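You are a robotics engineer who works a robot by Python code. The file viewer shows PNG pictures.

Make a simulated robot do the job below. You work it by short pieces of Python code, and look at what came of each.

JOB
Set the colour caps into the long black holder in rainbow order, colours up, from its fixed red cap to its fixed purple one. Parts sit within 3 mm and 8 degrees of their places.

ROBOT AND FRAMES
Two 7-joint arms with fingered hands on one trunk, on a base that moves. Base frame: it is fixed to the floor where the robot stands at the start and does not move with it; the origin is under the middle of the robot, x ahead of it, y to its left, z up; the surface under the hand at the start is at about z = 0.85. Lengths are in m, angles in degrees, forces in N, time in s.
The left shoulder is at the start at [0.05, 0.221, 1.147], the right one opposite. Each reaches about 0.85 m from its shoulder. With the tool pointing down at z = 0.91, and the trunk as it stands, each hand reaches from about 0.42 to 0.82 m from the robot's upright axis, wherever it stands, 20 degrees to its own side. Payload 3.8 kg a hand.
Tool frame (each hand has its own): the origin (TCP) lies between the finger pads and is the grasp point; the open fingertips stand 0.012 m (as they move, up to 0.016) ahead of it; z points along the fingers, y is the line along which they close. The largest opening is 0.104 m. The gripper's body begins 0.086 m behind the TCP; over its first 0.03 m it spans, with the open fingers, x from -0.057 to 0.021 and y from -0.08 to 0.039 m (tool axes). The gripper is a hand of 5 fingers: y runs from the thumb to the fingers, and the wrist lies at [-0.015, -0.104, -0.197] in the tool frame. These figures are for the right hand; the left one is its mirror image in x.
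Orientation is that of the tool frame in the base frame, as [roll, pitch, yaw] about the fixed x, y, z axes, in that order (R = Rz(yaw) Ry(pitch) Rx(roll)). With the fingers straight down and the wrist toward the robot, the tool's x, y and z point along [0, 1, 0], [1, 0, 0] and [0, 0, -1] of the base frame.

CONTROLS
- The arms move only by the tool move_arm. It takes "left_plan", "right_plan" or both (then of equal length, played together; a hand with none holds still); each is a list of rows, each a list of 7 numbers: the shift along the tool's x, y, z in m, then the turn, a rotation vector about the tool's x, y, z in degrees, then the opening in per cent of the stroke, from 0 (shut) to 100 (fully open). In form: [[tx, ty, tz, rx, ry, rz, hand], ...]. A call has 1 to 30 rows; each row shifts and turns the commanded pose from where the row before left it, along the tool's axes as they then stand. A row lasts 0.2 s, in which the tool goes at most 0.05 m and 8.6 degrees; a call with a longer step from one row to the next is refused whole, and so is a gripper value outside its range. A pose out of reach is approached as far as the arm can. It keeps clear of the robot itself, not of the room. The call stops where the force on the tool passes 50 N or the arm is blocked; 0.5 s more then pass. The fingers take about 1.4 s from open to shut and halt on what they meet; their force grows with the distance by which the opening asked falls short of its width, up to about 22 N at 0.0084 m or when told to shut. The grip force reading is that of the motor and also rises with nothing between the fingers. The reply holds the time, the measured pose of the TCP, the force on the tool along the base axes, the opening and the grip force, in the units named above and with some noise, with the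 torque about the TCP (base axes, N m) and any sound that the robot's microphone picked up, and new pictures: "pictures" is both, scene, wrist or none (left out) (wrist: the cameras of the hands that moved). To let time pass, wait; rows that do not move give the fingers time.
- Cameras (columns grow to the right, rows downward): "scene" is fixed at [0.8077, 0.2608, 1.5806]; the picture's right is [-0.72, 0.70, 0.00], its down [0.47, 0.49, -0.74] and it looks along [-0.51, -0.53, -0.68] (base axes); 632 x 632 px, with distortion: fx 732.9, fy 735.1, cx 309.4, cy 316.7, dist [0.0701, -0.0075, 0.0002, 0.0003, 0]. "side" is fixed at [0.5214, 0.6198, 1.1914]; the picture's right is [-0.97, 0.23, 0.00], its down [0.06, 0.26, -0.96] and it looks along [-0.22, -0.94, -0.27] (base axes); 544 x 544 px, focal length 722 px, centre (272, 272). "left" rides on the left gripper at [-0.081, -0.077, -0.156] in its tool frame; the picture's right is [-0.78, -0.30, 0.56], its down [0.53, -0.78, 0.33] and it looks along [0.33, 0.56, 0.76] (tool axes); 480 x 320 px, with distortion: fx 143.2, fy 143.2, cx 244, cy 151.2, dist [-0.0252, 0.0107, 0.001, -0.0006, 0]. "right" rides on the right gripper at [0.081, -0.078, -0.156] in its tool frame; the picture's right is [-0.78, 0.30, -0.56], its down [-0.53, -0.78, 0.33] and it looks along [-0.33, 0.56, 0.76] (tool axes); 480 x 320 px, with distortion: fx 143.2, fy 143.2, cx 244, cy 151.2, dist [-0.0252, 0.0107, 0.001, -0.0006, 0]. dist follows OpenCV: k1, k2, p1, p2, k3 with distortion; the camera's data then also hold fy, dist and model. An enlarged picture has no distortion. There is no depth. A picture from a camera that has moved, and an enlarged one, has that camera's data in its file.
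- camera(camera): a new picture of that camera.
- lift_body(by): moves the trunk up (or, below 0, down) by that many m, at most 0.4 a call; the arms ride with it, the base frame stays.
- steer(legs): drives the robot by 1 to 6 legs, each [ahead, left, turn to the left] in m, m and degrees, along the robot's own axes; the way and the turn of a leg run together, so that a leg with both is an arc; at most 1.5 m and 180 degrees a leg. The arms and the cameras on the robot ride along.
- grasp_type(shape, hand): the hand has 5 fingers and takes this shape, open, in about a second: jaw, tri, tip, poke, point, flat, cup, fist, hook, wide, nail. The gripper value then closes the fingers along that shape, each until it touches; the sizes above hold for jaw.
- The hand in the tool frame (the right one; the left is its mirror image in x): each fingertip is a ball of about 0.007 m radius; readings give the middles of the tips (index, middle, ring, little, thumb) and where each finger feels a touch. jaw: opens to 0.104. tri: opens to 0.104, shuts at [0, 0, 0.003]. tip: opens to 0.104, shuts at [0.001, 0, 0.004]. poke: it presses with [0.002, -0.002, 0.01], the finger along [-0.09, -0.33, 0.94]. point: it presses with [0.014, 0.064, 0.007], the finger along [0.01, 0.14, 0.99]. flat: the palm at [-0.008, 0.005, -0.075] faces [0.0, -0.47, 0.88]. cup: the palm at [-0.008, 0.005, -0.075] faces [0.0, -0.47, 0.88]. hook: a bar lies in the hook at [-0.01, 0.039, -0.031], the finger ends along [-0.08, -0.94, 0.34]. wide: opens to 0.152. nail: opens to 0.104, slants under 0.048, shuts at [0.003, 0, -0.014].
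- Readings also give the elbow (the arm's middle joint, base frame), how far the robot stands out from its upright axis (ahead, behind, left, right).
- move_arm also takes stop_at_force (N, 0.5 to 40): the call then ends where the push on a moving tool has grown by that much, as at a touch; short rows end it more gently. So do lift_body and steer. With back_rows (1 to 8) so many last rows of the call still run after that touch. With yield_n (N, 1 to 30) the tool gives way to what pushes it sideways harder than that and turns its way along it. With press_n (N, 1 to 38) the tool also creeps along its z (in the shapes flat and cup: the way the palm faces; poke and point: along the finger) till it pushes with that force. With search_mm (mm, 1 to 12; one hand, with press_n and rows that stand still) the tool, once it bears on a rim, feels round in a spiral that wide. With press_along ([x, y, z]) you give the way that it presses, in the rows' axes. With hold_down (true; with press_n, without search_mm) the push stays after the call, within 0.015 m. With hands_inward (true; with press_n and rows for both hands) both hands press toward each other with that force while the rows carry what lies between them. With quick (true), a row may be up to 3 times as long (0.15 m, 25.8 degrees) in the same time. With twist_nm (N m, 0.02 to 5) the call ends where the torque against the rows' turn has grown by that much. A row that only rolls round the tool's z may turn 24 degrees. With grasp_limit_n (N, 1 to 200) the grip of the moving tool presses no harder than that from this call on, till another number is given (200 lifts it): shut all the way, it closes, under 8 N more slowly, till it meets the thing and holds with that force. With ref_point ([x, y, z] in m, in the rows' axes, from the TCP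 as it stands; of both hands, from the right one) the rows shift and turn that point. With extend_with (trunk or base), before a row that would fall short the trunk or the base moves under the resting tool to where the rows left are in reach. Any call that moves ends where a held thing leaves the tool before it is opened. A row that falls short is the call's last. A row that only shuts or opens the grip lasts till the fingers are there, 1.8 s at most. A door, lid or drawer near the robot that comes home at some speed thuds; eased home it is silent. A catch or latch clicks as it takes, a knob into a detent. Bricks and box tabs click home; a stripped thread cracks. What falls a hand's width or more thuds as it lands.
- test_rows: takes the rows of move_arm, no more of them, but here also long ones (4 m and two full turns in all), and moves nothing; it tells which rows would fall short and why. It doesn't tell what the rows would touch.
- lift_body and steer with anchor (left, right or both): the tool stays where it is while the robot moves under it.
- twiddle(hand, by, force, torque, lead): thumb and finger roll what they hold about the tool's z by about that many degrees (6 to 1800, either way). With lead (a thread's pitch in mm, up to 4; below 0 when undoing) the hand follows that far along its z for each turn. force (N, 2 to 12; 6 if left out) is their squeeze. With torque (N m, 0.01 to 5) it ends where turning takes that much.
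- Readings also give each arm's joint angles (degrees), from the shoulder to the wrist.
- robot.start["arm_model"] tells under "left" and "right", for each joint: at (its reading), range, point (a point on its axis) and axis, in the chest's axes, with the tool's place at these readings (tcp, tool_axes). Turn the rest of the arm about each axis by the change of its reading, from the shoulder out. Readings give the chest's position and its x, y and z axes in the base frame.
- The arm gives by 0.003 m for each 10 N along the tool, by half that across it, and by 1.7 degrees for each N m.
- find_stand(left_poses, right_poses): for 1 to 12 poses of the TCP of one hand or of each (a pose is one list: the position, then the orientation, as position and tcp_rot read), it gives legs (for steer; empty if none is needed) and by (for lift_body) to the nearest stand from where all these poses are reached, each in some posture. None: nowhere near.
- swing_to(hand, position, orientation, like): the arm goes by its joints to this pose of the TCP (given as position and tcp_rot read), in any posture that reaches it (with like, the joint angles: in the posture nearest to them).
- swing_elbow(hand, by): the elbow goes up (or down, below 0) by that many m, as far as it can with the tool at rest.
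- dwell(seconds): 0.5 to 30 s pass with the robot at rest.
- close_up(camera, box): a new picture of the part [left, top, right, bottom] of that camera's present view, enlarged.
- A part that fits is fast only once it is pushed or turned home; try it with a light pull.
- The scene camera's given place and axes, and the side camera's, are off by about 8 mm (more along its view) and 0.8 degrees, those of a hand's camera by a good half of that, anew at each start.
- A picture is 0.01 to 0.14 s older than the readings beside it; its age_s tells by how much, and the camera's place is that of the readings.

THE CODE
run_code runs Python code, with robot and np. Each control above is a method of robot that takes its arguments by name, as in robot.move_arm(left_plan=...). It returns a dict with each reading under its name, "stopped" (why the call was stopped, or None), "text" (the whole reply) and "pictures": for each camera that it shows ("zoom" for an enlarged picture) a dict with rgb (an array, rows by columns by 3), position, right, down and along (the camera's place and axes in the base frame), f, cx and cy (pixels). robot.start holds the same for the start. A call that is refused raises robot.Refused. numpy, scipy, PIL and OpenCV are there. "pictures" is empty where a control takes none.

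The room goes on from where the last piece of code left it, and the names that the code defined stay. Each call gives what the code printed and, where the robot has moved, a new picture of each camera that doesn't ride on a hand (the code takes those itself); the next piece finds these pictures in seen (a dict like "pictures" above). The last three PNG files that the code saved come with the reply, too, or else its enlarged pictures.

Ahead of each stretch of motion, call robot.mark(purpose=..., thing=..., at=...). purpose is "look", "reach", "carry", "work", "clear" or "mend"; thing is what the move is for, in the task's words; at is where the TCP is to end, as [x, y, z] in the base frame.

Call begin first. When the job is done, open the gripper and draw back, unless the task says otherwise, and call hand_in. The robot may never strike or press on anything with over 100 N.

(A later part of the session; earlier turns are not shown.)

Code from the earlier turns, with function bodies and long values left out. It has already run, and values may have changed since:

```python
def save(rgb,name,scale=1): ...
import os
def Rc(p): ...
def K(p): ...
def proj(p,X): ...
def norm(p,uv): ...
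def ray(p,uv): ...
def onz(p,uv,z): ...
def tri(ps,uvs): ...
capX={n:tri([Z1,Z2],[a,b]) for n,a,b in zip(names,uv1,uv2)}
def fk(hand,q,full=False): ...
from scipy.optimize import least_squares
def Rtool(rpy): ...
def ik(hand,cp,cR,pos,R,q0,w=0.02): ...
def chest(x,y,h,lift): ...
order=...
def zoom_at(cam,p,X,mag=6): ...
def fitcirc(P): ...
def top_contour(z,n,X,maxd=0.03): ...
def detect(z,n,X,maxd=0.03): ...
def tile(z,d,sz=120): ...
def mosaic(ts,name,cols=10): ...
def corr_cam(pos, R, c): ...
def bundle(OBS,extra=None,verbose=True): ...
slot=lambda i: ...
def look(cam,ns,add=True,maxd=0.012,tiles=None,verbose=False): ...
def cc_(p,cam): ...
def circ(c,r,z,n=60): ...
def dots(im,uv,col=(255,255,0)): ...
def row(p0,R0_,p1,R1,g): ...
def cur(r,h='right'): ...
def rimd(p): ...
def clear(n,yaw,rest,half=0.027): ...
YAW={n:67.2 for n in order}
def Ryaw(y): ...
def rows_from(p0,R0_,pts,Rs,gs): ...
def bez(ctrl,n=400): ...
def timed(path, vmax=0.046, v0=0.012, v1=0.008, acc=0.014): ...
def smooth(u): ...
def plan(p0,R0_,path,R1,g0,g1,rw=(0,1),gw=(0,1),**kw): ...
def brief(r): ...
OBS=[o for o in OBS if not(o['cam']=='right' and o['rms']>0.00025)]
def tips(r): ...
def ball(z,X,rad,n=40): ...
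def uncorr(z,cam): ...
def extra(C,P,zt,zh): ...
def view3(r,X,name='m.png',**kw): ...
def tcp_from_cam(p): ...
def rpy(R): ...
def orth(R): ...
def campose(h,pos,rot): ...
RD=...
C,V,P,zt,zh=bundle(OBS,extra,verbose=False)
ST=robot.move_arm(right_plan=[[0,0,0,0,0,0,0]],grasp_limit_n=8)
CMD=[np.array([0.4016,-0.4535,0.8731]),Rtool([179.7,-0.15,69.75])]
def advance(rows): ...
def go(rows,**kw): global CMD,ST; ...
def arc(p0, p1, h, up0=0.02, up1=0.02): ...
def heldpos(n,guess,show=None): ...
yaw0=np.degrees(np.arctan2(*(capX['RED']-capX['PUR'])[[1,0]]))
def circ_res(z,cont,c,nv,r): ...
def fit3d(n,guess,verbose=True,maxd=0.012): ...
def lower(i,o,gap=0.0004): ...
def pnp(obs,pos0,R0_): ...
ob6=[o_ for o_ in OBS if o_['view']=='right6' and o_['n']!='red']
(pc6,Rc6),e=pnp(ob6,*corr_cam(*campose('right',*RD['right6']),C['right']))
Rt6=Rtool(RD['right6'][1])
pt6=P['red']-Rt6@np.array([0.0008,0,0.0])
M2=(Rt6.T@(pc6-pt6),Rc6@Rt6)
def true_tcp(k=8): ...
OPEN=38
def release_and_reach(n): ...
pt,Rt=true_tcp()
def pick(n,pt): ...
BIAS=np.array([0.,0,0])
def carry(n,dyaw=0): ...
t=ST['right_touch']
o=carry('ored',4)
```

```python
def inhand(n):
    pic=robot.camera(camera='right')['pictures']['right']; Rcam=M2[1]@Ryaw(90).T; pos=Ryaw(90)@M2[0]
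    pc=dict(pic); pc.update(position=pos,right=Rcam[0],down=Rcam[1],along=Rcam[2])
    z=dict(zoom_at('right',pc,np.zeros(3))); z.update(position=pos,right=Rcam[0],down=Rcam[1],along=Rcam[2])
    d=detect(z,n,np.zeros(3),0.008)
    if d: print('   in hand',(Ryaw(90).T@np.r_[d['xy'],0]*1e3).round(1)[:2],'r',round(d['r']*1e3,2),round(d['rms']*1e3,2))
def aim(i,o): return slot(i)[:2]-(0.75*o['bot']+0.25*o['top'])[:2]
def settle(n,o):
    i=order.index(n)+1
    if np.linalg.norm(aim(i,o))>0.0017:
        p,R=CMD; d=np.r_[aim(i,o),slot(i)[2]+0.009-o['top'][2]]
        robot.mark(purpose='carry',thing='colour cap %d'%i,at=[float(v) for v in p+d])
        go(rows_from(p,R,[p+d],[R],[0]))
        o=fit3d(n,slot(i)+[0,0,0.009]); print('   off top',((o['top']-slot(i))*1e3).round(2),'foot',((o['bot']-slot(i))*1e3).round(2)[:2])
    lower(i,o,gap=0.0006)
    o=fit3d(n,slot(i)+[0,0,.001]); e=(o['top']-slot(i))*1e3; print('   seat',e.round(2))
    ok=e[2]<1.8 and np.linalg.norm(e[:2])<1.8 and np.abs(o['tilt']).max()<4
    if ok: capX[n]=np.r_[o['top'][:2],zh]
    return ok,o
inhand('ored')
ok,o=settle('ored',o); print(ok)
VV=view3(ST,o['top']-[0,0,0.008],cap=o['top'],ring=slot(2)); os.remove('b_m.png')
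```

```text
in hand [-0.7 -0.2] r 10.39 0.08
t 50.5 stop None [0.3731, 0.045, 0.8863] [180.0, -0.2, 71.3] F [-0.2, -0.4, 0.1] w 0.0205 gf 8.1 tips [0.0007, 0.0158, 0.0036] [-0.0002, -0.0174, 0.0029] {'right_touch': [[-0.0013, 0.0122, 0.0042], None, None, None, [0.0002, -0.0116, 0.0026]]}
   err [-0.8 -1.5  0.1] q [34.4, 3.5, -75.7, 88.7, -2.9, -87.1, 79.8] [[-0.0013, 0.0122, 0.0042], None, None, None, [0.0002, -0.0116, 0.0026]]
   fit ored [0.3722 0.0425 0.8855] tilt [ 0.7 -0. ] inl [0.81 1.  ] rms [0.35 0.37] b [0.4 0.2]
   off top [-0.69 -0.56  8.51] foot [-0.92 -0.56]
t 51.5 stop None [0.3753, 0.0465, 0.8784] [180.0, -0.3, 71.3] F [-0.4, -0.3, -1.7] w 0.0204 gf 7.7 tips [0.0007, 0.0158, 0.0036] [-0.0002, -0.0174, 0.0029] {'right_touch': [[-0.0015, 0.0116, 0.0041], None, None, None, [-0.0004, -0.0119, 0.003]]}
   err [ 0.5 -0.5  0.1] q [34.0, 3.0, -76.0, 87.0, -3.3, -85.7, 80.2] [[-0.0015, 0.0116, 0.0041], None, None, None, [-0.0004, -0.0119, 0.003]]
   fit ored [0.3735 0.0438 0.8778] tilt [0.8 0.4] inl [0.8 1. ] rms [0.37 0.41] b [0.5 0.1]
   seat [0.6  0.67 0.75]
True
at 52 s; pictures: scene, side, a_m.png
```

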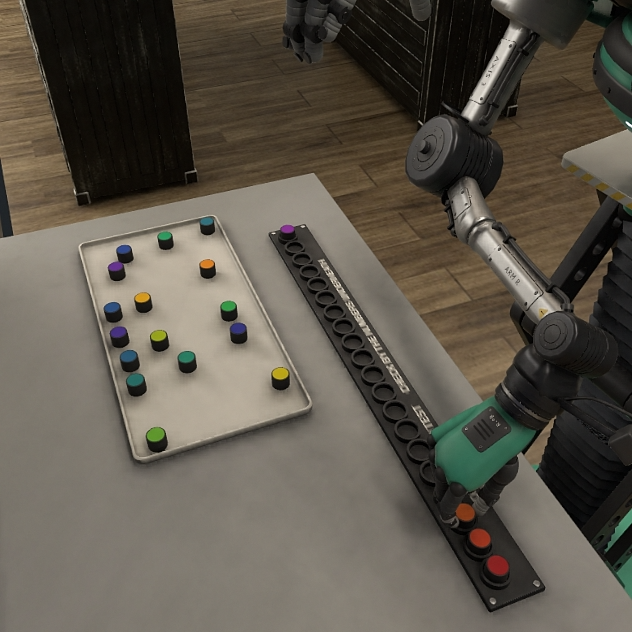

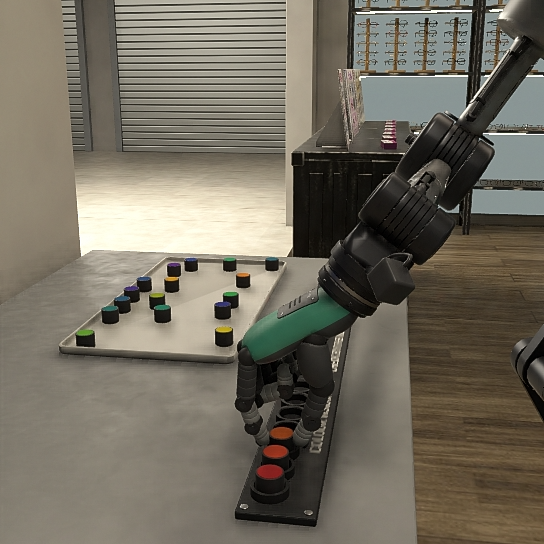

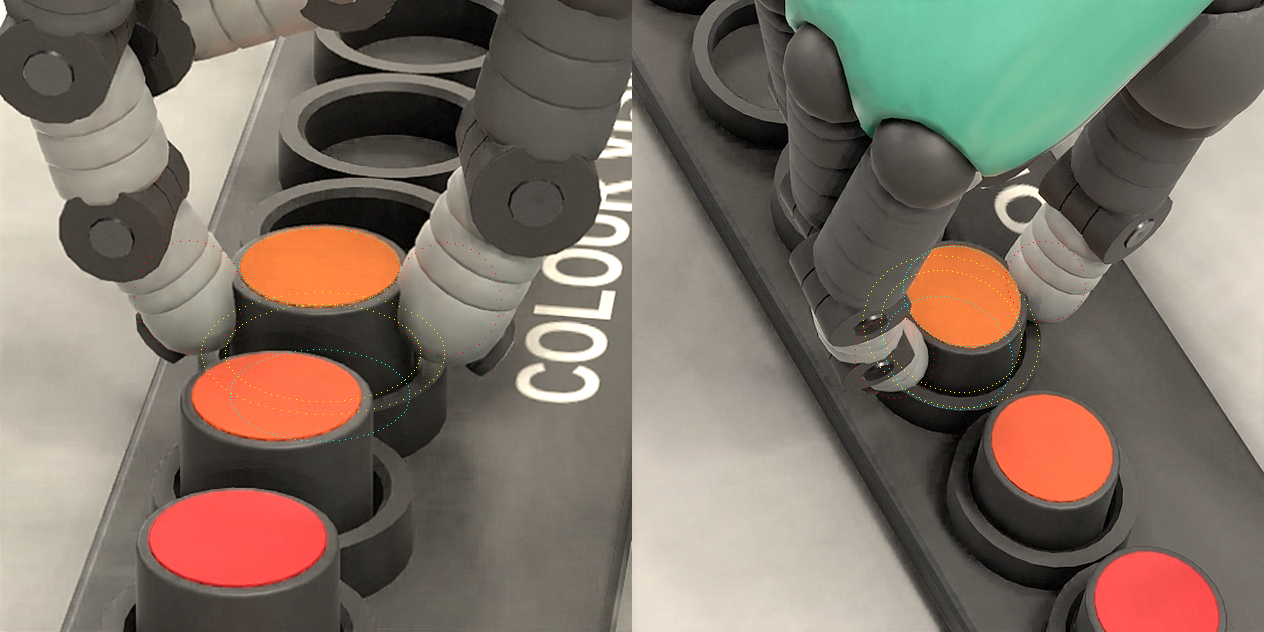

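```python
def go(rows,**kw):
    global ST,CMD
    ST=robot.move_arm(right_plan=rows,**kw); CMD=advance(rows)
    if ST['stopped'] is not None: CMD[0][2]=cur(ST)[0][2]
    t=ST.get('right_touch')
    print('t',ST['time_s'],'STOP '+ST['stopped'][:60] if ST['stopped'] else '',ST['right_position'],'F',ST['right_wrist_force'],'w',ST['right_width'],'gf',ST['right_grip_force'],'err',((cur(ST)[0]-CMD[0])*1e3).round(1),'touch',None if not t else [x for x in t if x],*[f'{k}:{v}' for k,v in ST.items() if 'sound' in k or 'heard' in k])
    return ST
def inhand(n):
    pic=robot.camera(camera='right')['pictures']['right']; Rcam=M2[1]@Ryaw(90).T; pos=Ryaw(90)@M2[0]
    pc=dict(pic); pc.update(position=pos,right=Rcam[0],down=Rcam[1],along=Rcam[2])
    z=dict(zoom_at('right',pc,np.zeros(3))); z.update(position=pos,right=Rcam[0],down=Rcam[1],along=Rcam[2])
    d=detect(z,n,np.zeros(3),0.008)
    if d is None: return np.zeros(3)
    v=Ryaw(90).T@np.r_[d['xy'],0]; print('   in hand',(v*1e3).round(1)[:2],'r',round(d['r']*1e3,2),round(d['rms']*1e3,2)); return v
IH=np.array([-0.0007,-0.0002,0]); BIAS=CMD[0]+CMD[1]@IH-o['top']; BIAS[2]=0; print(BIAS)
def carry(n,dyaw=0):
    i=order.index(n)+1; R1=Ryaw(yaw0+dyaw); tgt=slot(i)+[0,0,0.012]+BIAS-R1@IH
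    rows=plan(*CMD,arc(CMD[0],tgt,0.93,0.02,0.012),R1,0,0,rw=(0.1,0.9))
    t=robot.test_rows(right_plan=rows)['text']
    assert 'every row' in t,t
    robot.mark(purpose='carry',thing='colour cap %d'%i,at=[float(v) for v in tgt])
    go(rows); assert ST['stopped'] is None
    o=fit3d(n,slot(i)+[0,0,0.012]); print('   off top',((o['top']-slot(i))*1e3).round(2),'foot',((o['bot']-slot(i))*1e3).round(2)[:2])
    return o
def lower(i,o,gap=0.0006,gain=1.0):
    d=np.r_[gain*aim(i,o),slot(i)[2]+gap-o['top'][2]]
    p,R=CMD; pts=[p+np.r_[d[:2],0.22*d[2]],p+np.r_[d[:2],0.6*d[2]],p+d]
    robot.mark(purpose='carry',thing='colour cap %d'%i,at=[float(v) for v in p+d])
    return go(rows_from(p,R,pts,[R]*3,[0]*3),stop_at_force=3)
def settle(n,o):
    global BIAS
    i=order.index(n)+1; gain=0.85
    if np.linalg.norm(aim(i,o))>0.002:
        p,R=CMD; d=np.r_[aim(i,o),slot(i)[2]+0.009-o['top'][2]]
        robot.mark(purpose='carry',thing='colour cap %d'%i,at=[float(v) for v in p+d])
        go(rows_from(p,R,[p+d],[R],[0])); gain=0.6
        o=fit3d(n,slot(i)+[0,0,0.009]); print('   off top',((o['top']-slot(i))*1e3).round(2),'foot',((o['bot']-slot(i))*1e3).round(2)[:2])
    lower(i,o,0.0005,gain)
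    o=fit3d(n,slot(i)+[0,0,.001]); e=(o['top']-slot(i))*1e3; print('   seat',e.round(2))
    ok=e[2]<1.8 and np.linalg.norm(e[:2])<1.8 and np.abs(o['tilt']).max()<4
    if ok:
        capX[n]=np.r_[o['top'][:2],zh]; BIAS=CMD[0]+CMD[1]@IH-o['top']; BIAS[2]=0; print('   bias',(BIAS*1e3).round(1))
    return ok,o
def pick(n,pt):
    i=order.index(n)+1; p,R=CMD; d=capX[n]+[0,0,-0.0002]-pt-R@np.array([0.0004,0,0])
    pts=[p+np.r_[0.8*d[:2],0.4*d[2]],p+np.r_[d[:2],0.8*d[2]],p+d]
    robot.mark(purpose='reach',thing='colour cap %d'%i,at=[float(v) for v in p+d])
    rows=rows_from(p,R,pts,[R]*3,[OPEN]*3)+[[0,0,0,0,0,0,0]]
    r=go(rows,grasp_limit_n=8)
    assert r['stopped'] is None and 0.019<r['right_width']<0.0245 and r['right_grip_force']>5
    o=fit3d(n,capX[n])
    if o: print('   moved',((o['top']-capX[n])*1e3).round(2))
    return o
def cycle(n,dyaw=0):
    global IH,o,pt
    i=order.index(n)+1; print('=====',i,n)
    release_and_reach(n); assert ST['stopped'] is None
    m=order[i-2]; o=fit3d(m,slot(i-1))
    if o:
        e=(o['top']-slot(i-1))*1e3; print('   previous',e.round(2)); capX[m]=o['top'].copy()
        assert abs(e[2])<0.8 and np.linalg.norm(e[:2])<2
    pt,Rt=true_tcp(); assert np.linalg.norm(pt-cur(ST)[0])<0.005
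    o=pick(n,pt); IH=inhand(n); t=ST['right_touch']
    assert all(t[k] and 0.0015<t[k][2]<0.006 and abs(t[k][0])<0.003 for k in (0,4)) and (o is None or np.abs(o['tilt']).max()<3)
    o=carry(n,dyaw); assert np.abs(o['tilt']).max()<3.5 and np.linalg.norm(aim(i,o))<0.006 and 0.0095<o['top'][2]-zh<0.015
    ok,o=settle(n,o)
    view3(ST,o['top']-[0,0,0.008],name='%d.png'%i,ring=slot(i)); os.remove('b_%d.png'%i)
    assert ok
cycle('orange',3)
```

```text
[0.00084838 0.00266916 0.        ]
===== 3 orange
t 53.2  [0.3753, 0.0464, 0.8785] F [0.0, 0.1, 0.3] w 0.0392 gf 0.0 err [ 0.5 -0.6  0.2] touch None
t 57.0  [0.302, -0.4981, 0.8897] F [0.6, -0.1, -0.1] w 0.0392 gf 0.0 err [ 1.6 -1.  -1.3] touch None
   fit ored [0.3733 0.0436 0.8771] tilt [-0.1  0. ] inl [1. 1.] rms [0.35 0.36] b [0.4 0.1]
   previous [0.37 0.52 0.09]
   true tcp [ 0.3015 -0.4995  0.8899] vs reading [-0.5 -1.4  0.2] [-1.798e+02 -1.000e-01  6.740e+01] n 8 res 0.02
t 59.7  [0.3009, -0.4964, 0.8722] F [-0.3, -0.2, -0.2] w 0.0181 gf 8.3 err [ 1.7 -1.3 -1.7] touch [[-0.0002, 0.0096, 0.0039], [-0.0015, -0.0138, 0.0028]]
Traceback (most recent call last):
  File "code32", line 69, in <module>
    cycle('orange',3)
    ~~~~~^^^^^^^^^^^^
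  File "code32", line 63, in cycle
    o=pick(n,pt); IH=inhand(n); t=ST['right_touch']
  File "code32", line 50, in pick
    assert r['stopped'] is None and 0.019<r['right_width']<0.0245 and r['right_grip_force']>5
           ^^^^^^^^^^^^^^^^^^^^^^^^^^^^^^^^^^^^^^^^^^^^^^^^^^^^^^^^^^^^^^^^^^^^^^^^^^^^^^^^^^
AssertionError
at 60 s; pictures: scene, side, 401_zoom.png, 402_zoom.png, 403_zoom.png
```

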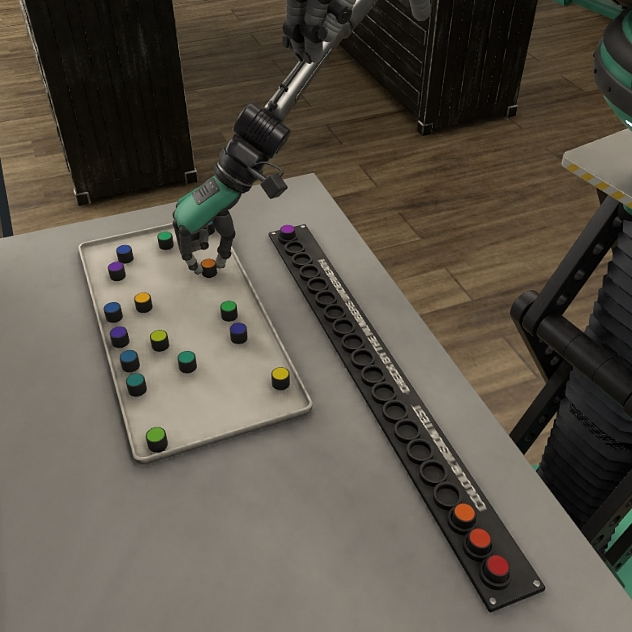

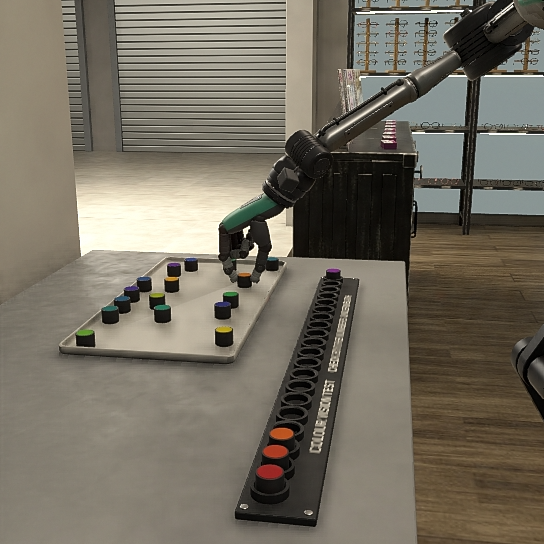

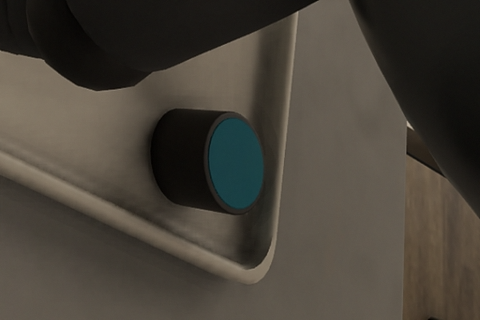

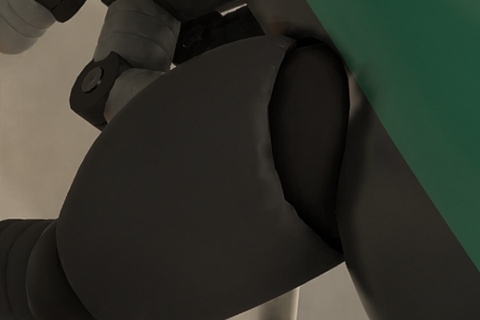

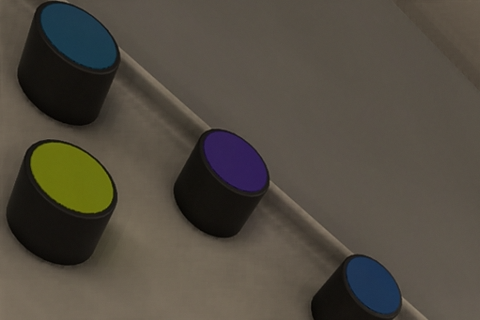

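```python
brief(ST)
o=fit3d('orange',capX['orange']); print(((o['top']-capX['orange'])*1e3).round(2)); IH=inhand('orange')
VV=view3(ST,o['top']-[0,0,0.008],cap=o['top'])
```

```text
t 59.7 stop None [0.3009, -0.4964, 0.8722] [-179.9, 0.0, 67.4] F [-0.3, -0.2, -0.2] w 0.0181 gf 8.3 tips [-0.0005, 0.0158, 0.004] [-0.0008, -0.0193, 0.0026] {'right_touch': [[-0.0002, 0.0096, 0.0039], None, None, None, [-0.0015, -0.0138, 0.0028]]}
   fit orange [ 0.2983 -0.4967  0.8734] tilt [-0.3 -0.3] inl [1.   0.99] rms [0.38 0.3 ] b [ 0.3 -0.1]
[-2.18  0.35  0.34]
   in hand [-1.2 -1.6] r 10.47 0.08
at 60 s; pictures: a_m.png, b_m.png
```

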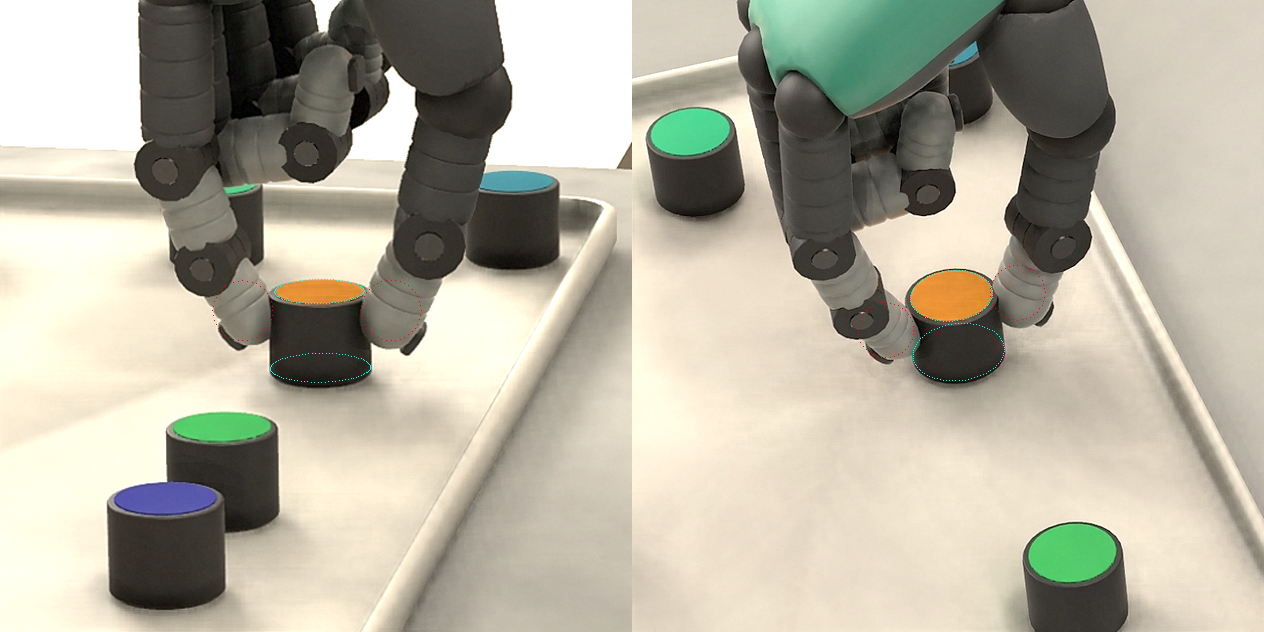

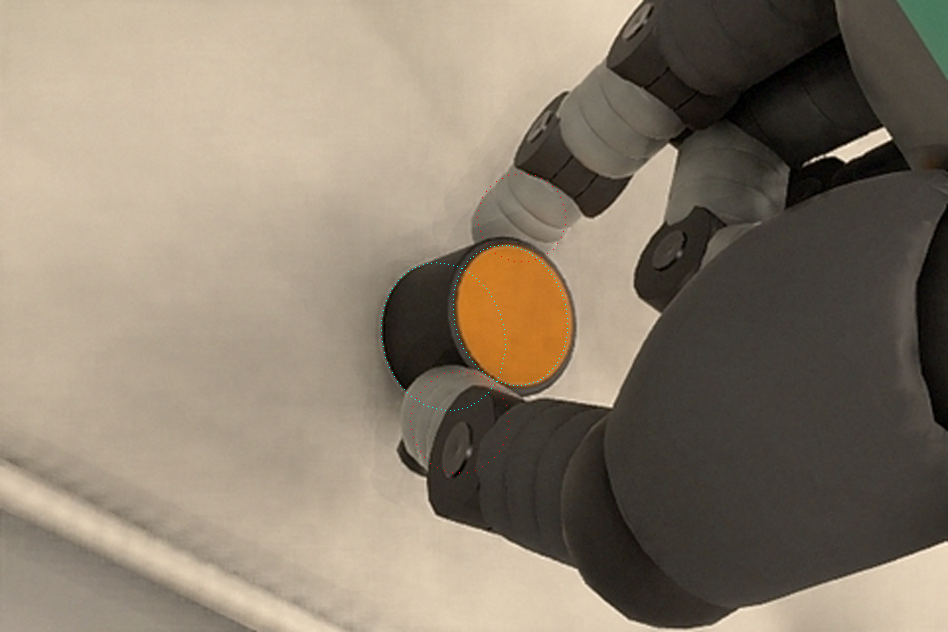

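```python
def pick(n,pt):
    i=order.index(n)+1; p,R=CMD; d=capX[n]+[0,0,-0.0001]-pt-R@np.array([0.0006,0,0])
    pts=[p+np.r_[0.8*d[:2],0.4*d[2]],p+np.r_[d[:2],0.8*d[2]],p+d]
    robot.mark(purpose='reach',thing='colour cap %d'%i,at=[float(v) for v in p+d])
    rows=rows_from(p,R,pts,[R]*3,[OPEN]*3)+[[0,0,0,0,0,0,0]]
    r=go(rows,grasp_limit_n=8); t=r.get('right_touch')
    assert r['stopped'] is None and r['right_grip_force']>5 and t and t[0] and t[4] and 0.021<t[0][1]-t[4][1]<0.026
    o=fit3d(n,capX[n])
    if o: print('   moved',((o['top']-capX[n])*1e3).round(2))
    return o
def place(n,dyaw=0):
    global o
    i=order.index(n)+1
    o=carry(n,dyaw); assert np.abs(o['tilt']).max()<3.5 and np.linalg.norm(aim(i,o))<0.006 and 0.0095<o['top'][2]-zh<0.0155
    ok,o=settle(n,o)
    view3(ST,o['top']-[0,0,0.008],name='%d.png'%i,ring=slot(i)); os.remove('b_%d.png'%i)
    assert ok
def cycle(n,dyaw=0):
    global IH,o,pt
    i=order.index(n)+1; print('=====',i,n)
    release_and_reach(n); assert ST['stopped'] is None
    m=order[i-2]; o=fit3d(m,slot(i-1))
    if o:
        e=(o['top']-slot(i-1))*1e3; print('   previous',e.round(2)); capX[m]=o['top'].copy()
        assert abs(e[2])<0.8 and np.linalg.norm(e[:2])<2
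    pt,Rt=true_tcp(); assert np.linalg.norm(pt-cur(ST)[0])<0.005
    o=pick(n,pt); IH=inhand(n); t=ST['right_touch']
    assert all(t[k] and 0.0015<t[k][2]<0.006 and abs(t[k][0])<0.003 for k in (0,4)) and (o is None or np.abs(o['tilt']).max()<3)
    place(n,dyaw)
place('orange',3)
```

```text
t 63.3  [0.3631, 0.0145, 0.8883] F [1.0, -1.0, -0.4] w 0.0181 gf 7.7 err [ 0.3 -1.5 -0.7] touch [[0.0002, 0.01, 0.004], [-0.001, -0.0129, 0.0032]]
   fit orange [0.3596 0.0127 0.889 ] tilt [ 0.5 -0.1] inl [0.99 1.  ] rms [0.4  0.41] b [0.5 0.2]
   off top [-0.45 -0.09 12.  ] foot [-0.63 -0.07]
t 64.4  [0.3633, 0.0146, 0.8766] F [0.7, -0.4, -0.1] w 0.0181 gf 7.5 err [ 0.  -1.5 -0.9] touch [[0.0, 0.0107, 0.0051], [-0.0017, -0.0129, 0.0032]]
   fit orange [0.3598 0.0129 0.8775] tilt [ 0.4 -0.2] inl [0.99 1.  ] rms [0.4  0.42] b [0.4 0.2]
   seat [-0.28  0.14  0.51]
   bias [1.6 2.6 0. ]
at 64 s; pictures: scene, side, a_3.png
```

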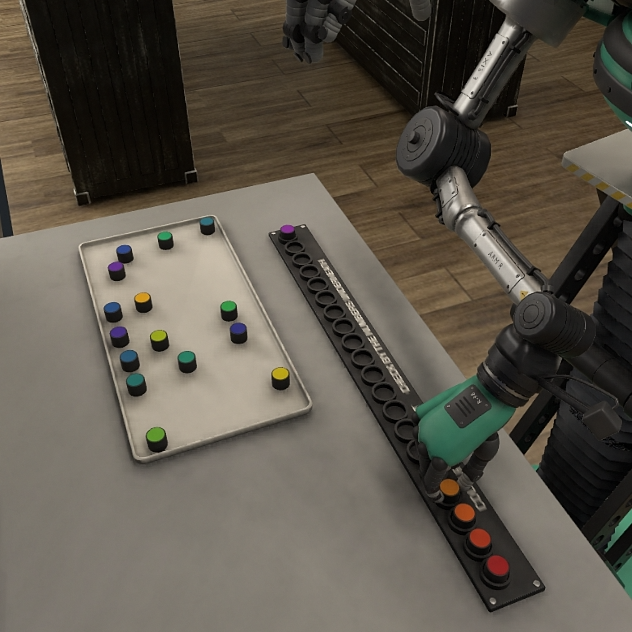

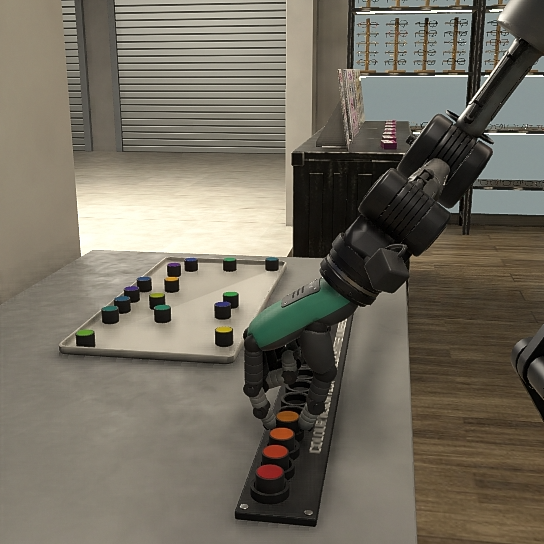

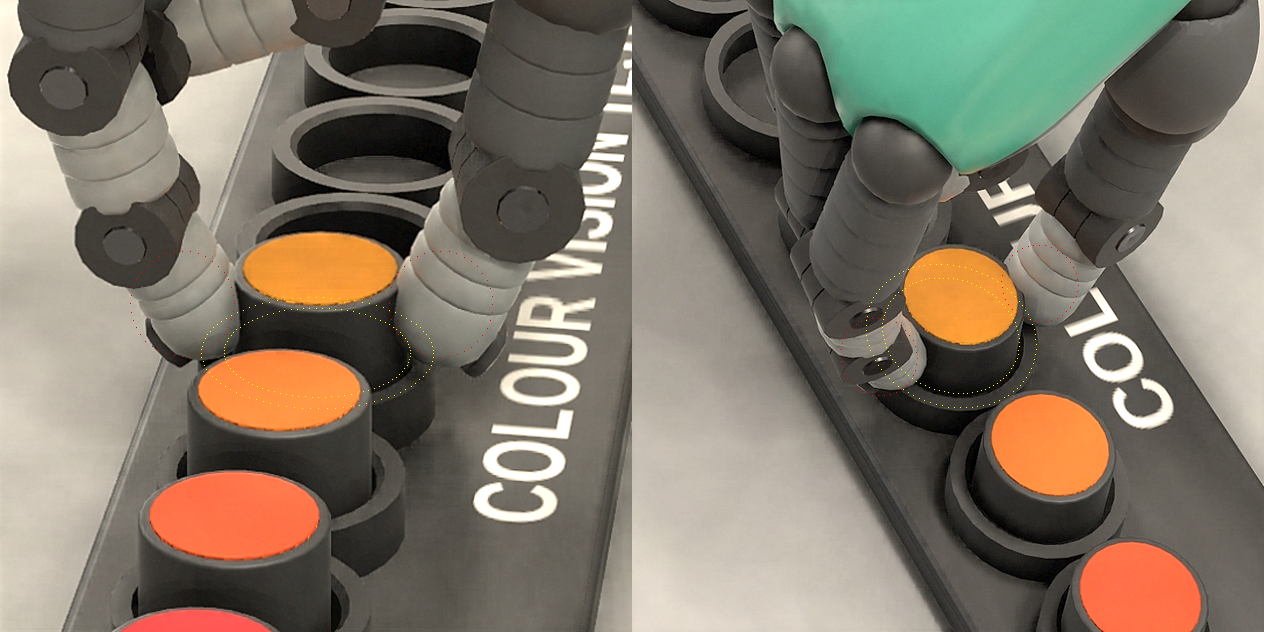

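```python
def good(o): return o is not None and min(o['inl'])>0.7 and max(o['rms'])<0.6
def cycle(n,dyaw=0):
    global IH,o,pt
    i=order.index(n)+1; print('=====',i,n)
    release_and_reach(n); assert ST['stopped'] is None
    m=order[i-2]; o=fit3d(m,slot(i-1))
    if good(o):
        e=(o['top']-slot(i-1))*1e3; print('   previous',e.round(2)); capX[m]=o['top'].copy()
        assert abs(e[2])<0.8 and np.linalg.norm(e[:2])<2
    pt,Rt=true_tcp(); assert np.linalg.norm(pt-cur(ST)[0])<0.005
    o=pick(n,pt); IH=inhand(n); t=ST['right_touch']
    assert all(t[k] and 0.0015<t[k][2]<0.006 and abs(t[k][0])<0.003 for k in (0,4)) and (not good(o) or np.abs(o['tilt']).max()<3)
    place(n,dyaw)
cycle('amber',2)
```

```text
===== 4 amber
t 66.1  [0.3635, 0.0148, 0.8766] F [0.1, 0.7, 0.0] w 0.04 gf 0.1 err [ 0.2 -1.3 -0.9] touch None
t 69.9  [0.417, -0.5029, 0.8902] F [0.5, -0.6, 0.1] w 0.04 gf 0.0 err [ 0.7 -1.4 -0.8] touch None
   fit orange [0.3597 0.013  0.8771] tilt [-0.1  0.1] inl [1. 1.] rms [0.36 0.35] b [0.4 0.1]
   previous [-0.38  0.21  0.09]
   true tcp [ 0.4161 -0.5027  0.8901] vs reading [-0.9  0.2 -0.1] [-1.795e+02 -1.000e-01  3.210e+01] n 8 res 0.04
t 72.6  [0.4177, -0.5006, 0.8717] F [1.1, -0.4, 0.5] w 0.0207 gf 8.3 err [ 1.7 -0.  -2.2] touch [[0.0008, 0.0112, 0.0035], [-0.0008, -0.0128, 0.0031]]
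   fit amber [ 0.4163 -0.4999  0.8739] tilt [-0.4 -0.3] inl [1.   0.88] rms [0.43 0.38] b [ 0.3 -0. ]
   moved [-0.03  1.53  0.9 ]
   in hand [ 0.1 -0.5] r 10.53 0.09
t 76.1  [0.3486, -0.0164, 0.8882] F [0.6, -1.1, -0.4] w 0.0205 gf 8.3 err [-0.6 -1.1 -0.8] touch [[0.0013, 0.0111, 0.0036], [0.0001, -0.0133, 0.0032]]
   fit amber [ 0.3469 -0.0161  0.8899] tilt [-0.2 -0.2] inl [1. 1.] rms [0.33 0.38] b [0.4 0.1]
   off top [-0.24  1.47 12.85] foot [-0.16  1.52]
t 77.1  [0.3501, -0.0176, 0.8766] F [-0.1, -1.0, 0.9] w 0.0205 gf 7.6 err [ 0.7 -1.  -0.1] touch [[0.0011, 0.0118, 0.0039], [-0.0002, -0.0134, 0.0028]]
   fit amber [ 0.3475 -0.0177  0.8779] tilt [-0.2 -0.2] inl [1. 1.] rms [0.35 0.44] b [0.4 0.1]
   seat [ 0.32 -0.17  0.88]
   bias [1.5 1.5 0. ]
at 77 s; pictures: scene, side, a_4.png
```

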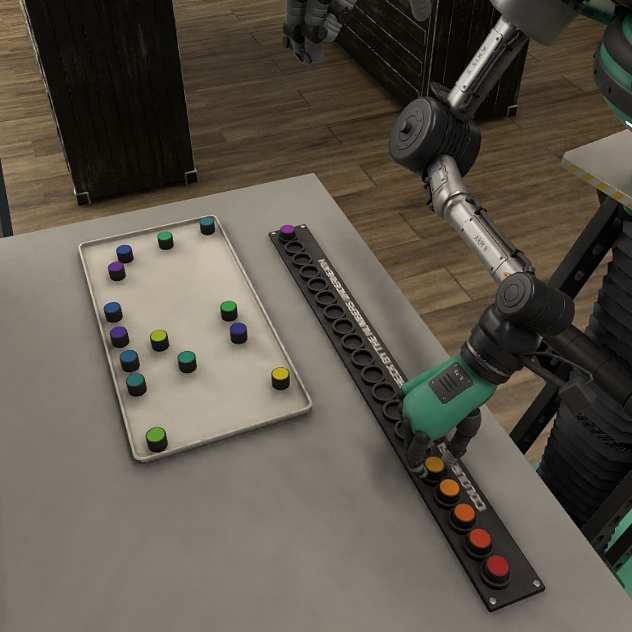

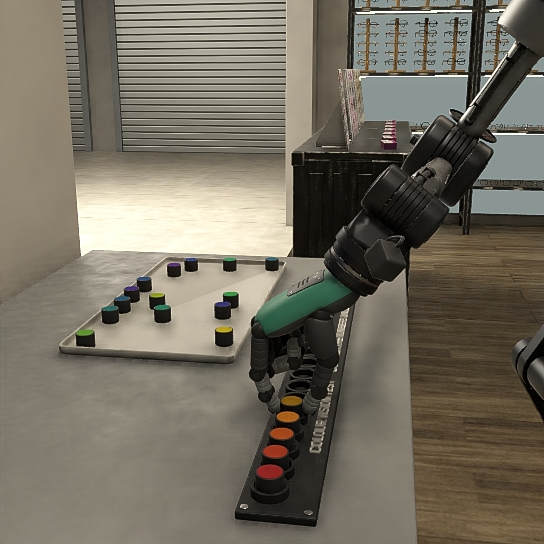

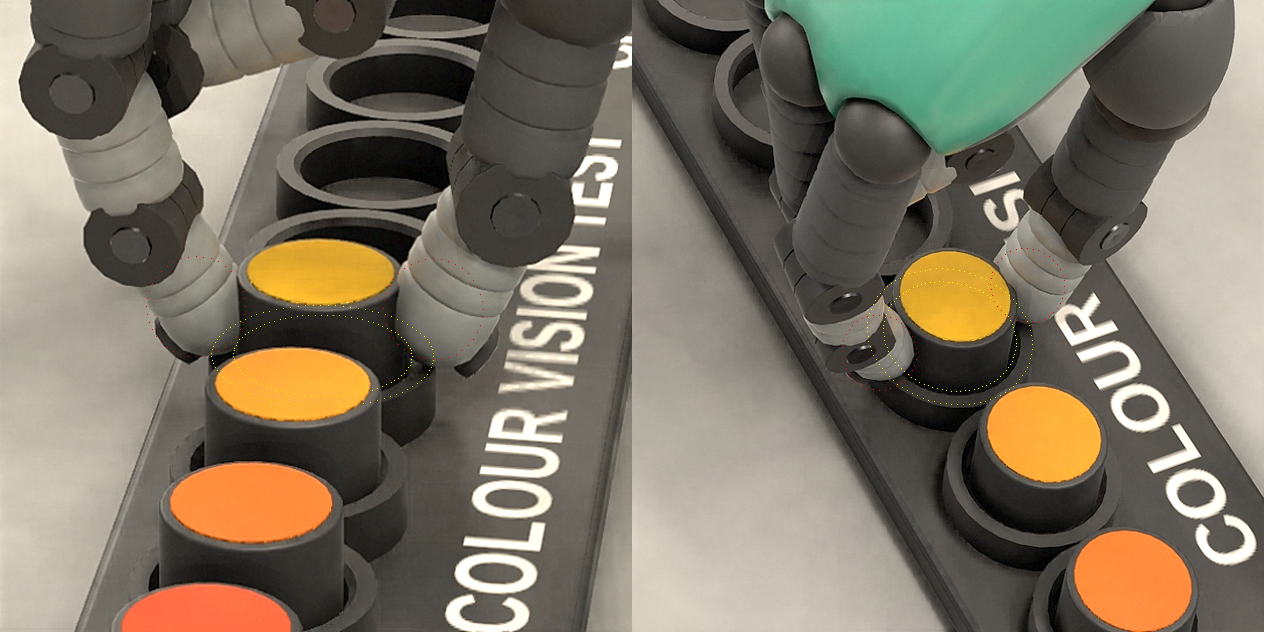

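```python
RIM={'yellow','lime','teal2','cyan','blue3','blue2','violet'}
def pick(n,pt):
    i=order.index(n)+1; p,R=CMD; d=capX[n]+[0,0,0.0006 if n in RIM else 0.0001]-pt-R@np.array([0.0006,0,0])
    pts=[p+np.r_[0.8*d[:2],0.4*d[2]],p+np.r_[d[:2],0.8*d[2]],p+d]
    robot.mark(purpose='reach',thing='colour cap %d'%i,at=[float(v) for v in p+d])
    rows=rows_from(p,R,pts,[R]*3,[OPEN]*3)+[[0,0,0,0,0,0,0]]
    r=go(rows,grasp_limit_n=8); t=r.get('right_touch')
    assert r['stopped'] is None and r['right_grip_force']>5 and t and t[0] and t[4] and 0.021<t[0][1]-t[4][1]<0.0265
    o=fit3d(n,capX[n])
    if o: print('   moved',((o['top']-capX[n])*1e3).round(2))
    return o
cycle('yellow',0)
```

```text
===== 5 yellow
t 78.6  [0.35, -0.0175, 0.8766] F [-0.9, 0.4, 0.4] w 0.0405 gf 0.0 err [ 0.6 -0.9 -0.1] touch None
t 81.0  [0.3763, -0.2497, 0.8905] F [-0.7, 0.0, -0.9] w 0.0405 gf 0.0 err [ 1.1  0.  -0.5] touch None
   fit amber [ 0.347  -0.0176  0.8771] tilt [-0.2 -0. ] inl [1. 1.] rms [0.32 0.36] b [0.4 0.1]
   previous [-0.21 -0.01  0.13]
   true tcp [ 0.3747 -0.2518  0.8903] vs reading [-1.6 -2.1 -0.2] [-1.796e+02  1.000e-01  6.720e+01] n 2 res 0.02
t 83.7  [0.3759, -0.2504, 0.8724] F [0.1, -0.2, 0.3] w 0.0154 gf 8.3 err [ 0.5 -2.2 -1.9] touch [[0.0006, 0.0044, 0.0044], [0.0003, -0.0181, 0.0032]]
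   fit yellow [ 0.3693 -0.2462  0.8733] tilt [-0.8  0.4] inl [1. 1.] rms [0.36 0.42] b [0.4 0.2]
   moved [-5.89  3.56  0.28]
   in hand [ 1.3 -6.6] r 10.48 0.08
t 86.0  [0.3399, -0.0525, 0.8876] F [0.0, -0.4, 0.2] w 0.0153 gf 8.2 err [-1.4 -2.3 -1.4] touch [[0.0004, 0.0049, 0.0044], [0.0001, -0.0185, 0.0026]]
   fit yellow [ 0.3335 -0.0489  0.8885] tilt [0.5 0.2] inl [1. 1.] rms [0.36 0.41] b [0.4 0.2]
   off top [-0.78 -1.   11.46] foot [-0.95 -1.08]
t 87.0  [0.3412, -0.0501, 0.8775] F [-0.5, 0.0, -0.4] w 0.0153 gf 7.8 err [-0.9 -0.8 -0.5] touch [[0.0012, 0.0051, 0.0039], [0.0001, -0.0176, 0.0028]]
   fit yellow [ 0.3352 -0.048   0.8781] tilt [0.6 0.4] inl [1. 1.] rms [0.39 0.41] b [0.4 0.2]
   seat [ 0.91 -0.11  1.12]
   bias [1.3 2.5 0. ]
at 87 s; pictures: scene, side, a_5.png
```

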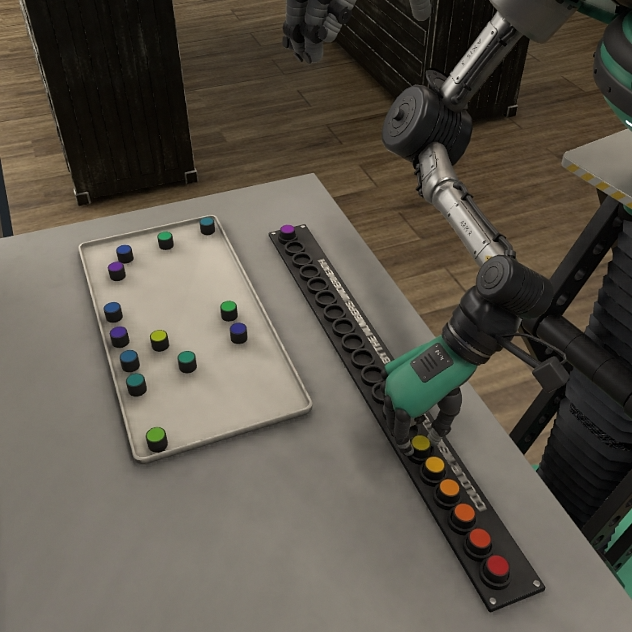

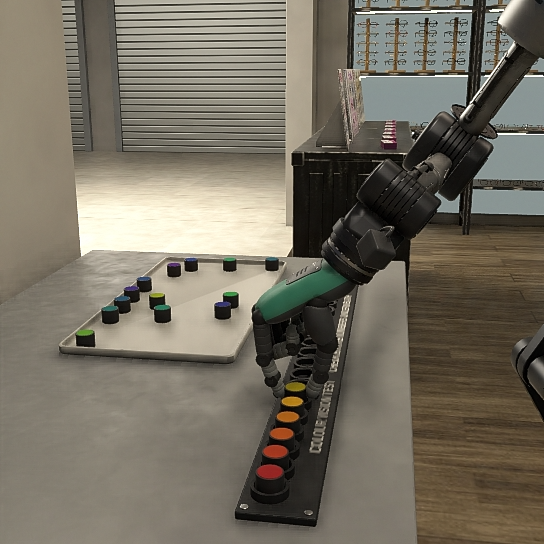

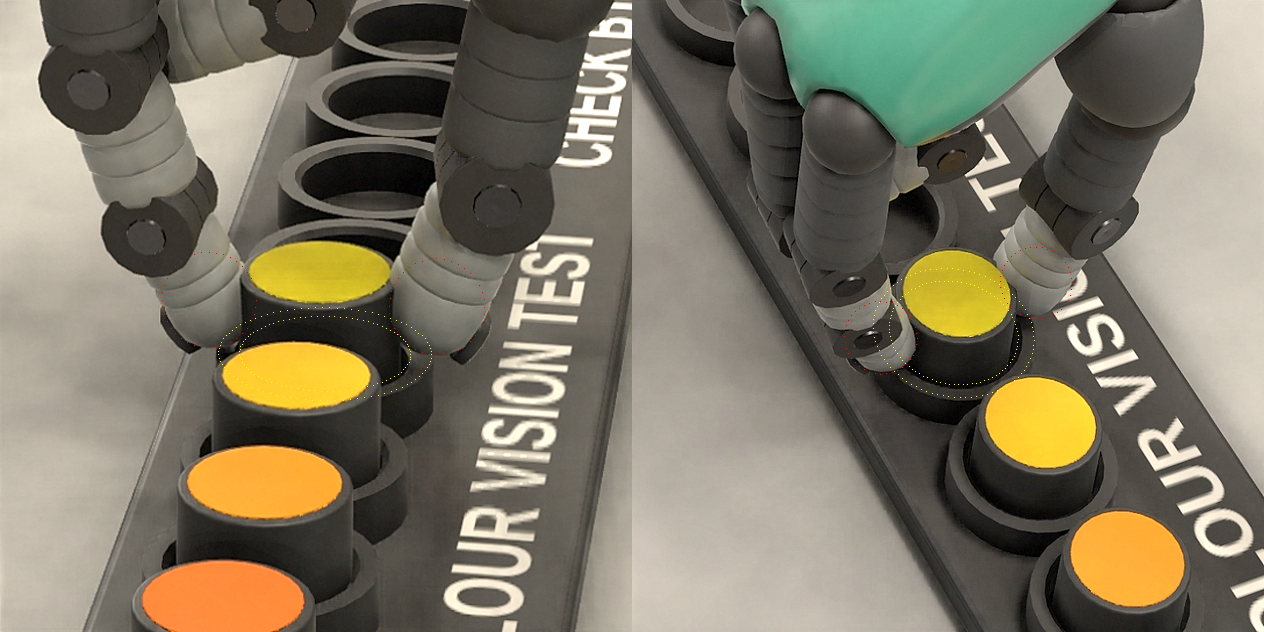

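```python
def pick(n,pt):
    i=order.index(n)+1; p,R=CMD; d=capX[n]+[0,0,0.0015 if n in RIM else 0.0005]-pt-R@np.array([0.0006,0,0])
    pts=[p+np.r_[0.8*d[:2],0.4*d[2]],p+np.r_[d[:2],0.8*d[2]],p+d]
    robot.mark(purpose='reach',thing='colour cap %d'%i,at=[float(v) for v in p+d])
    rows=rows_from(p,R,pts,[R]*3,[OPEN]*3)+[[0,0,0,0,0,0,0]]
    r=go(rows,grasp_limit_n=8); t=r.get('right_touch')
    assert r['stopped'] is None and r['right_grip_force']>5 and t and t[0] and t[4] and 0.021<t[0][1]-t[4][1]<0.0265
    o=fit3d(n,capX[n])
    if o: print('   moved',((o['top']-capX[n])*1e3).round(2))
    return o
cycle('ygreen',0)
cycle('lime',0)
```

```text
===== 6 ygreen
t 88.7  [0.3412, -0.05, 0.8776] F [-0.5, -0.5, 0.3] w 0.0408 gf 0.0 err [-0.9 -0.7 -0.4] touch None
t 91.8  [0.4465, -0.4207, 0.8893] F [-0.4, 0.4, 0.3] w 0.0407 gf 0.1 err [ 0.1 -0.9 -1.7] touch None
   fit yellow [ 0.335  -0.0479  0.8771] tilt [-0.2 -0.1] inl [1. 1.] rms [0.32 0.37] b [0.4 0.1]
   previous [0.7  0.05 0.09]
   true tcp [ 0.4464 -0.4226  0.8891] vs reading [-0.1 -1.9 -0.2] [-179.9    0.2   60.1] n 8 res 0.03
t 94.5  [0.4467, -0.4195, 0.8733] F [0.6, 0.3, 0.0] w 0.0211 gf 7.7 err [ 0.5 -1.9 -2.1] touch [[0.001, 0.0142, 0.0041], [0.0, -0.0111, 0.0024]]
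   fit ygreen [ 0.447  -0.4199  0.8735] tilt [ 1.4 -1.1] inl [1.   0.94] rms [0.37 0.46] b [0.4 0. ]
   moved [ 0.55 -0.09  0.53]
   in hand [0.3 0.9] r 10.32 0.1
t 97.5  [0.3211, -0.0782, 0.8864] F [0.3, -0.7, 0.4] w 0.0221 gf 7.8 err [-0.7 -2.6 -2.6] touch [[0.001, 0.0144, 0.0027], [-0.0003, -0.012, 0.0035]]
   fit ygreen [ 0.3215 -0.0786  0.8879] tilt [ 0.3 -0.8] inl [1. 1.] rms [0.33 0.41] b [0.4 0.1]
   off top [ 0.07 -0.35 10.92] foot [-0.02 -0.09]
t 98.5  [0.3219, -0.0764, 0.8766] F [-1.0, 0.2, 0.0] w 0.0221 gf 8.2 err [ 0.1 -0.9 -2. ] touch [[0.0013, 0.0134, 0.0031], [0.0002, -0.0111, 0.0028]]
   fit ygreen [ 0.321  -0.0781  0.8779] tilt [ 0.3 -0.7] inl [1. 1.] rms [0.37 0.42] b [0.4 0.2]
   seat [-0.36  0.13  0.89]
   bias [1.7 2.5 0. ]
===== 7 lime
t 100.2  [0.322, -0.0765, 0.8769] F [0.2, -1.1, 0.3] w 0.0396 gf 0.1 err [ 0.2 -1.  -1.7] touch None
t 102.8  [0.5501, -0.2825, 0.8894] F [0.3, 0.5, -0.5] w 0.0396 gf 0.1 err [ 0.7 -0.6 -1.6] touch None
   fit ygreen [ 0.3215 -0.0782  0.8771] tilt [-0.2 -0.1] inl [1. 1.] rms [0.32 0.36] b [0.4 0.1]
   previous [0.1  0.09 0.09]
   true tcp [ 0.5492 -0.2832  0.8889] vs reading [-0.9 -0.7 -0.5] [-1.797e+02 -1.000e-01  6.740e+01] n 3 res 0.02
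t 105.4  [0.5499, -0.2825, 0.8742] F [0.3, -0.4, 0.3] w 0.021 gf 8.2 err [ 0.6 -1.2 -2.4] touch [[0.0011, 0.0121, 0.004], [-0.0002, -0.0122, 0.003]]
   fit lime [ 0.5491 -0.2813  0.8736] tilt [ 0.3 -0.6] inl [1.   0.95] rms [0.4  0.39] b [0.5 0.1]
   moved [-0.28  0.65  0.6 ]
   in hand [ 1.4 -0.5] r 10.33 0.08
t 108.1  [0.3098, -0.1093, 0.8879] F [-0.5, -0.2, 0.0] w 0.0209 gf 8.2 err [-0.4 -1.8 -1.1] touch [[0.0011, 0.0119, 0.0041], [-0.0001, -0.0123, 0.0026]]
   fit lime [ 0.309  -0.109   0.8875] tilt [ 0.4 -1. ] inl [1.   0.99] rms [0.36 0.39] b [0.4 0.1]
   off top [ 0.49 -0.39 10.46] foot [ 0.36 -0.05]
t 109.0  [0.3088, -0.1072, 0.8779] F [0.5, -0.4, 0.5] w 0.0209 gf 7.7 err [-1.   0.2 -1.1] touch [[0.0011, 0.0118, 0.0038], [0.0006, -0.0121, 0.0033]]
   fit lime [ 0.3089 -0.1087  0.8778] tilt [ 0.4 -1. ] inl [1.   0.99] rms [0.37 0.44] b [0.4 0.2]
   seat [ 0.38 -0.16  0.76]
   bias [1.  2.8 0. ]
at 109 s; pictures: scene, side, a_6.png, a_7.png
```

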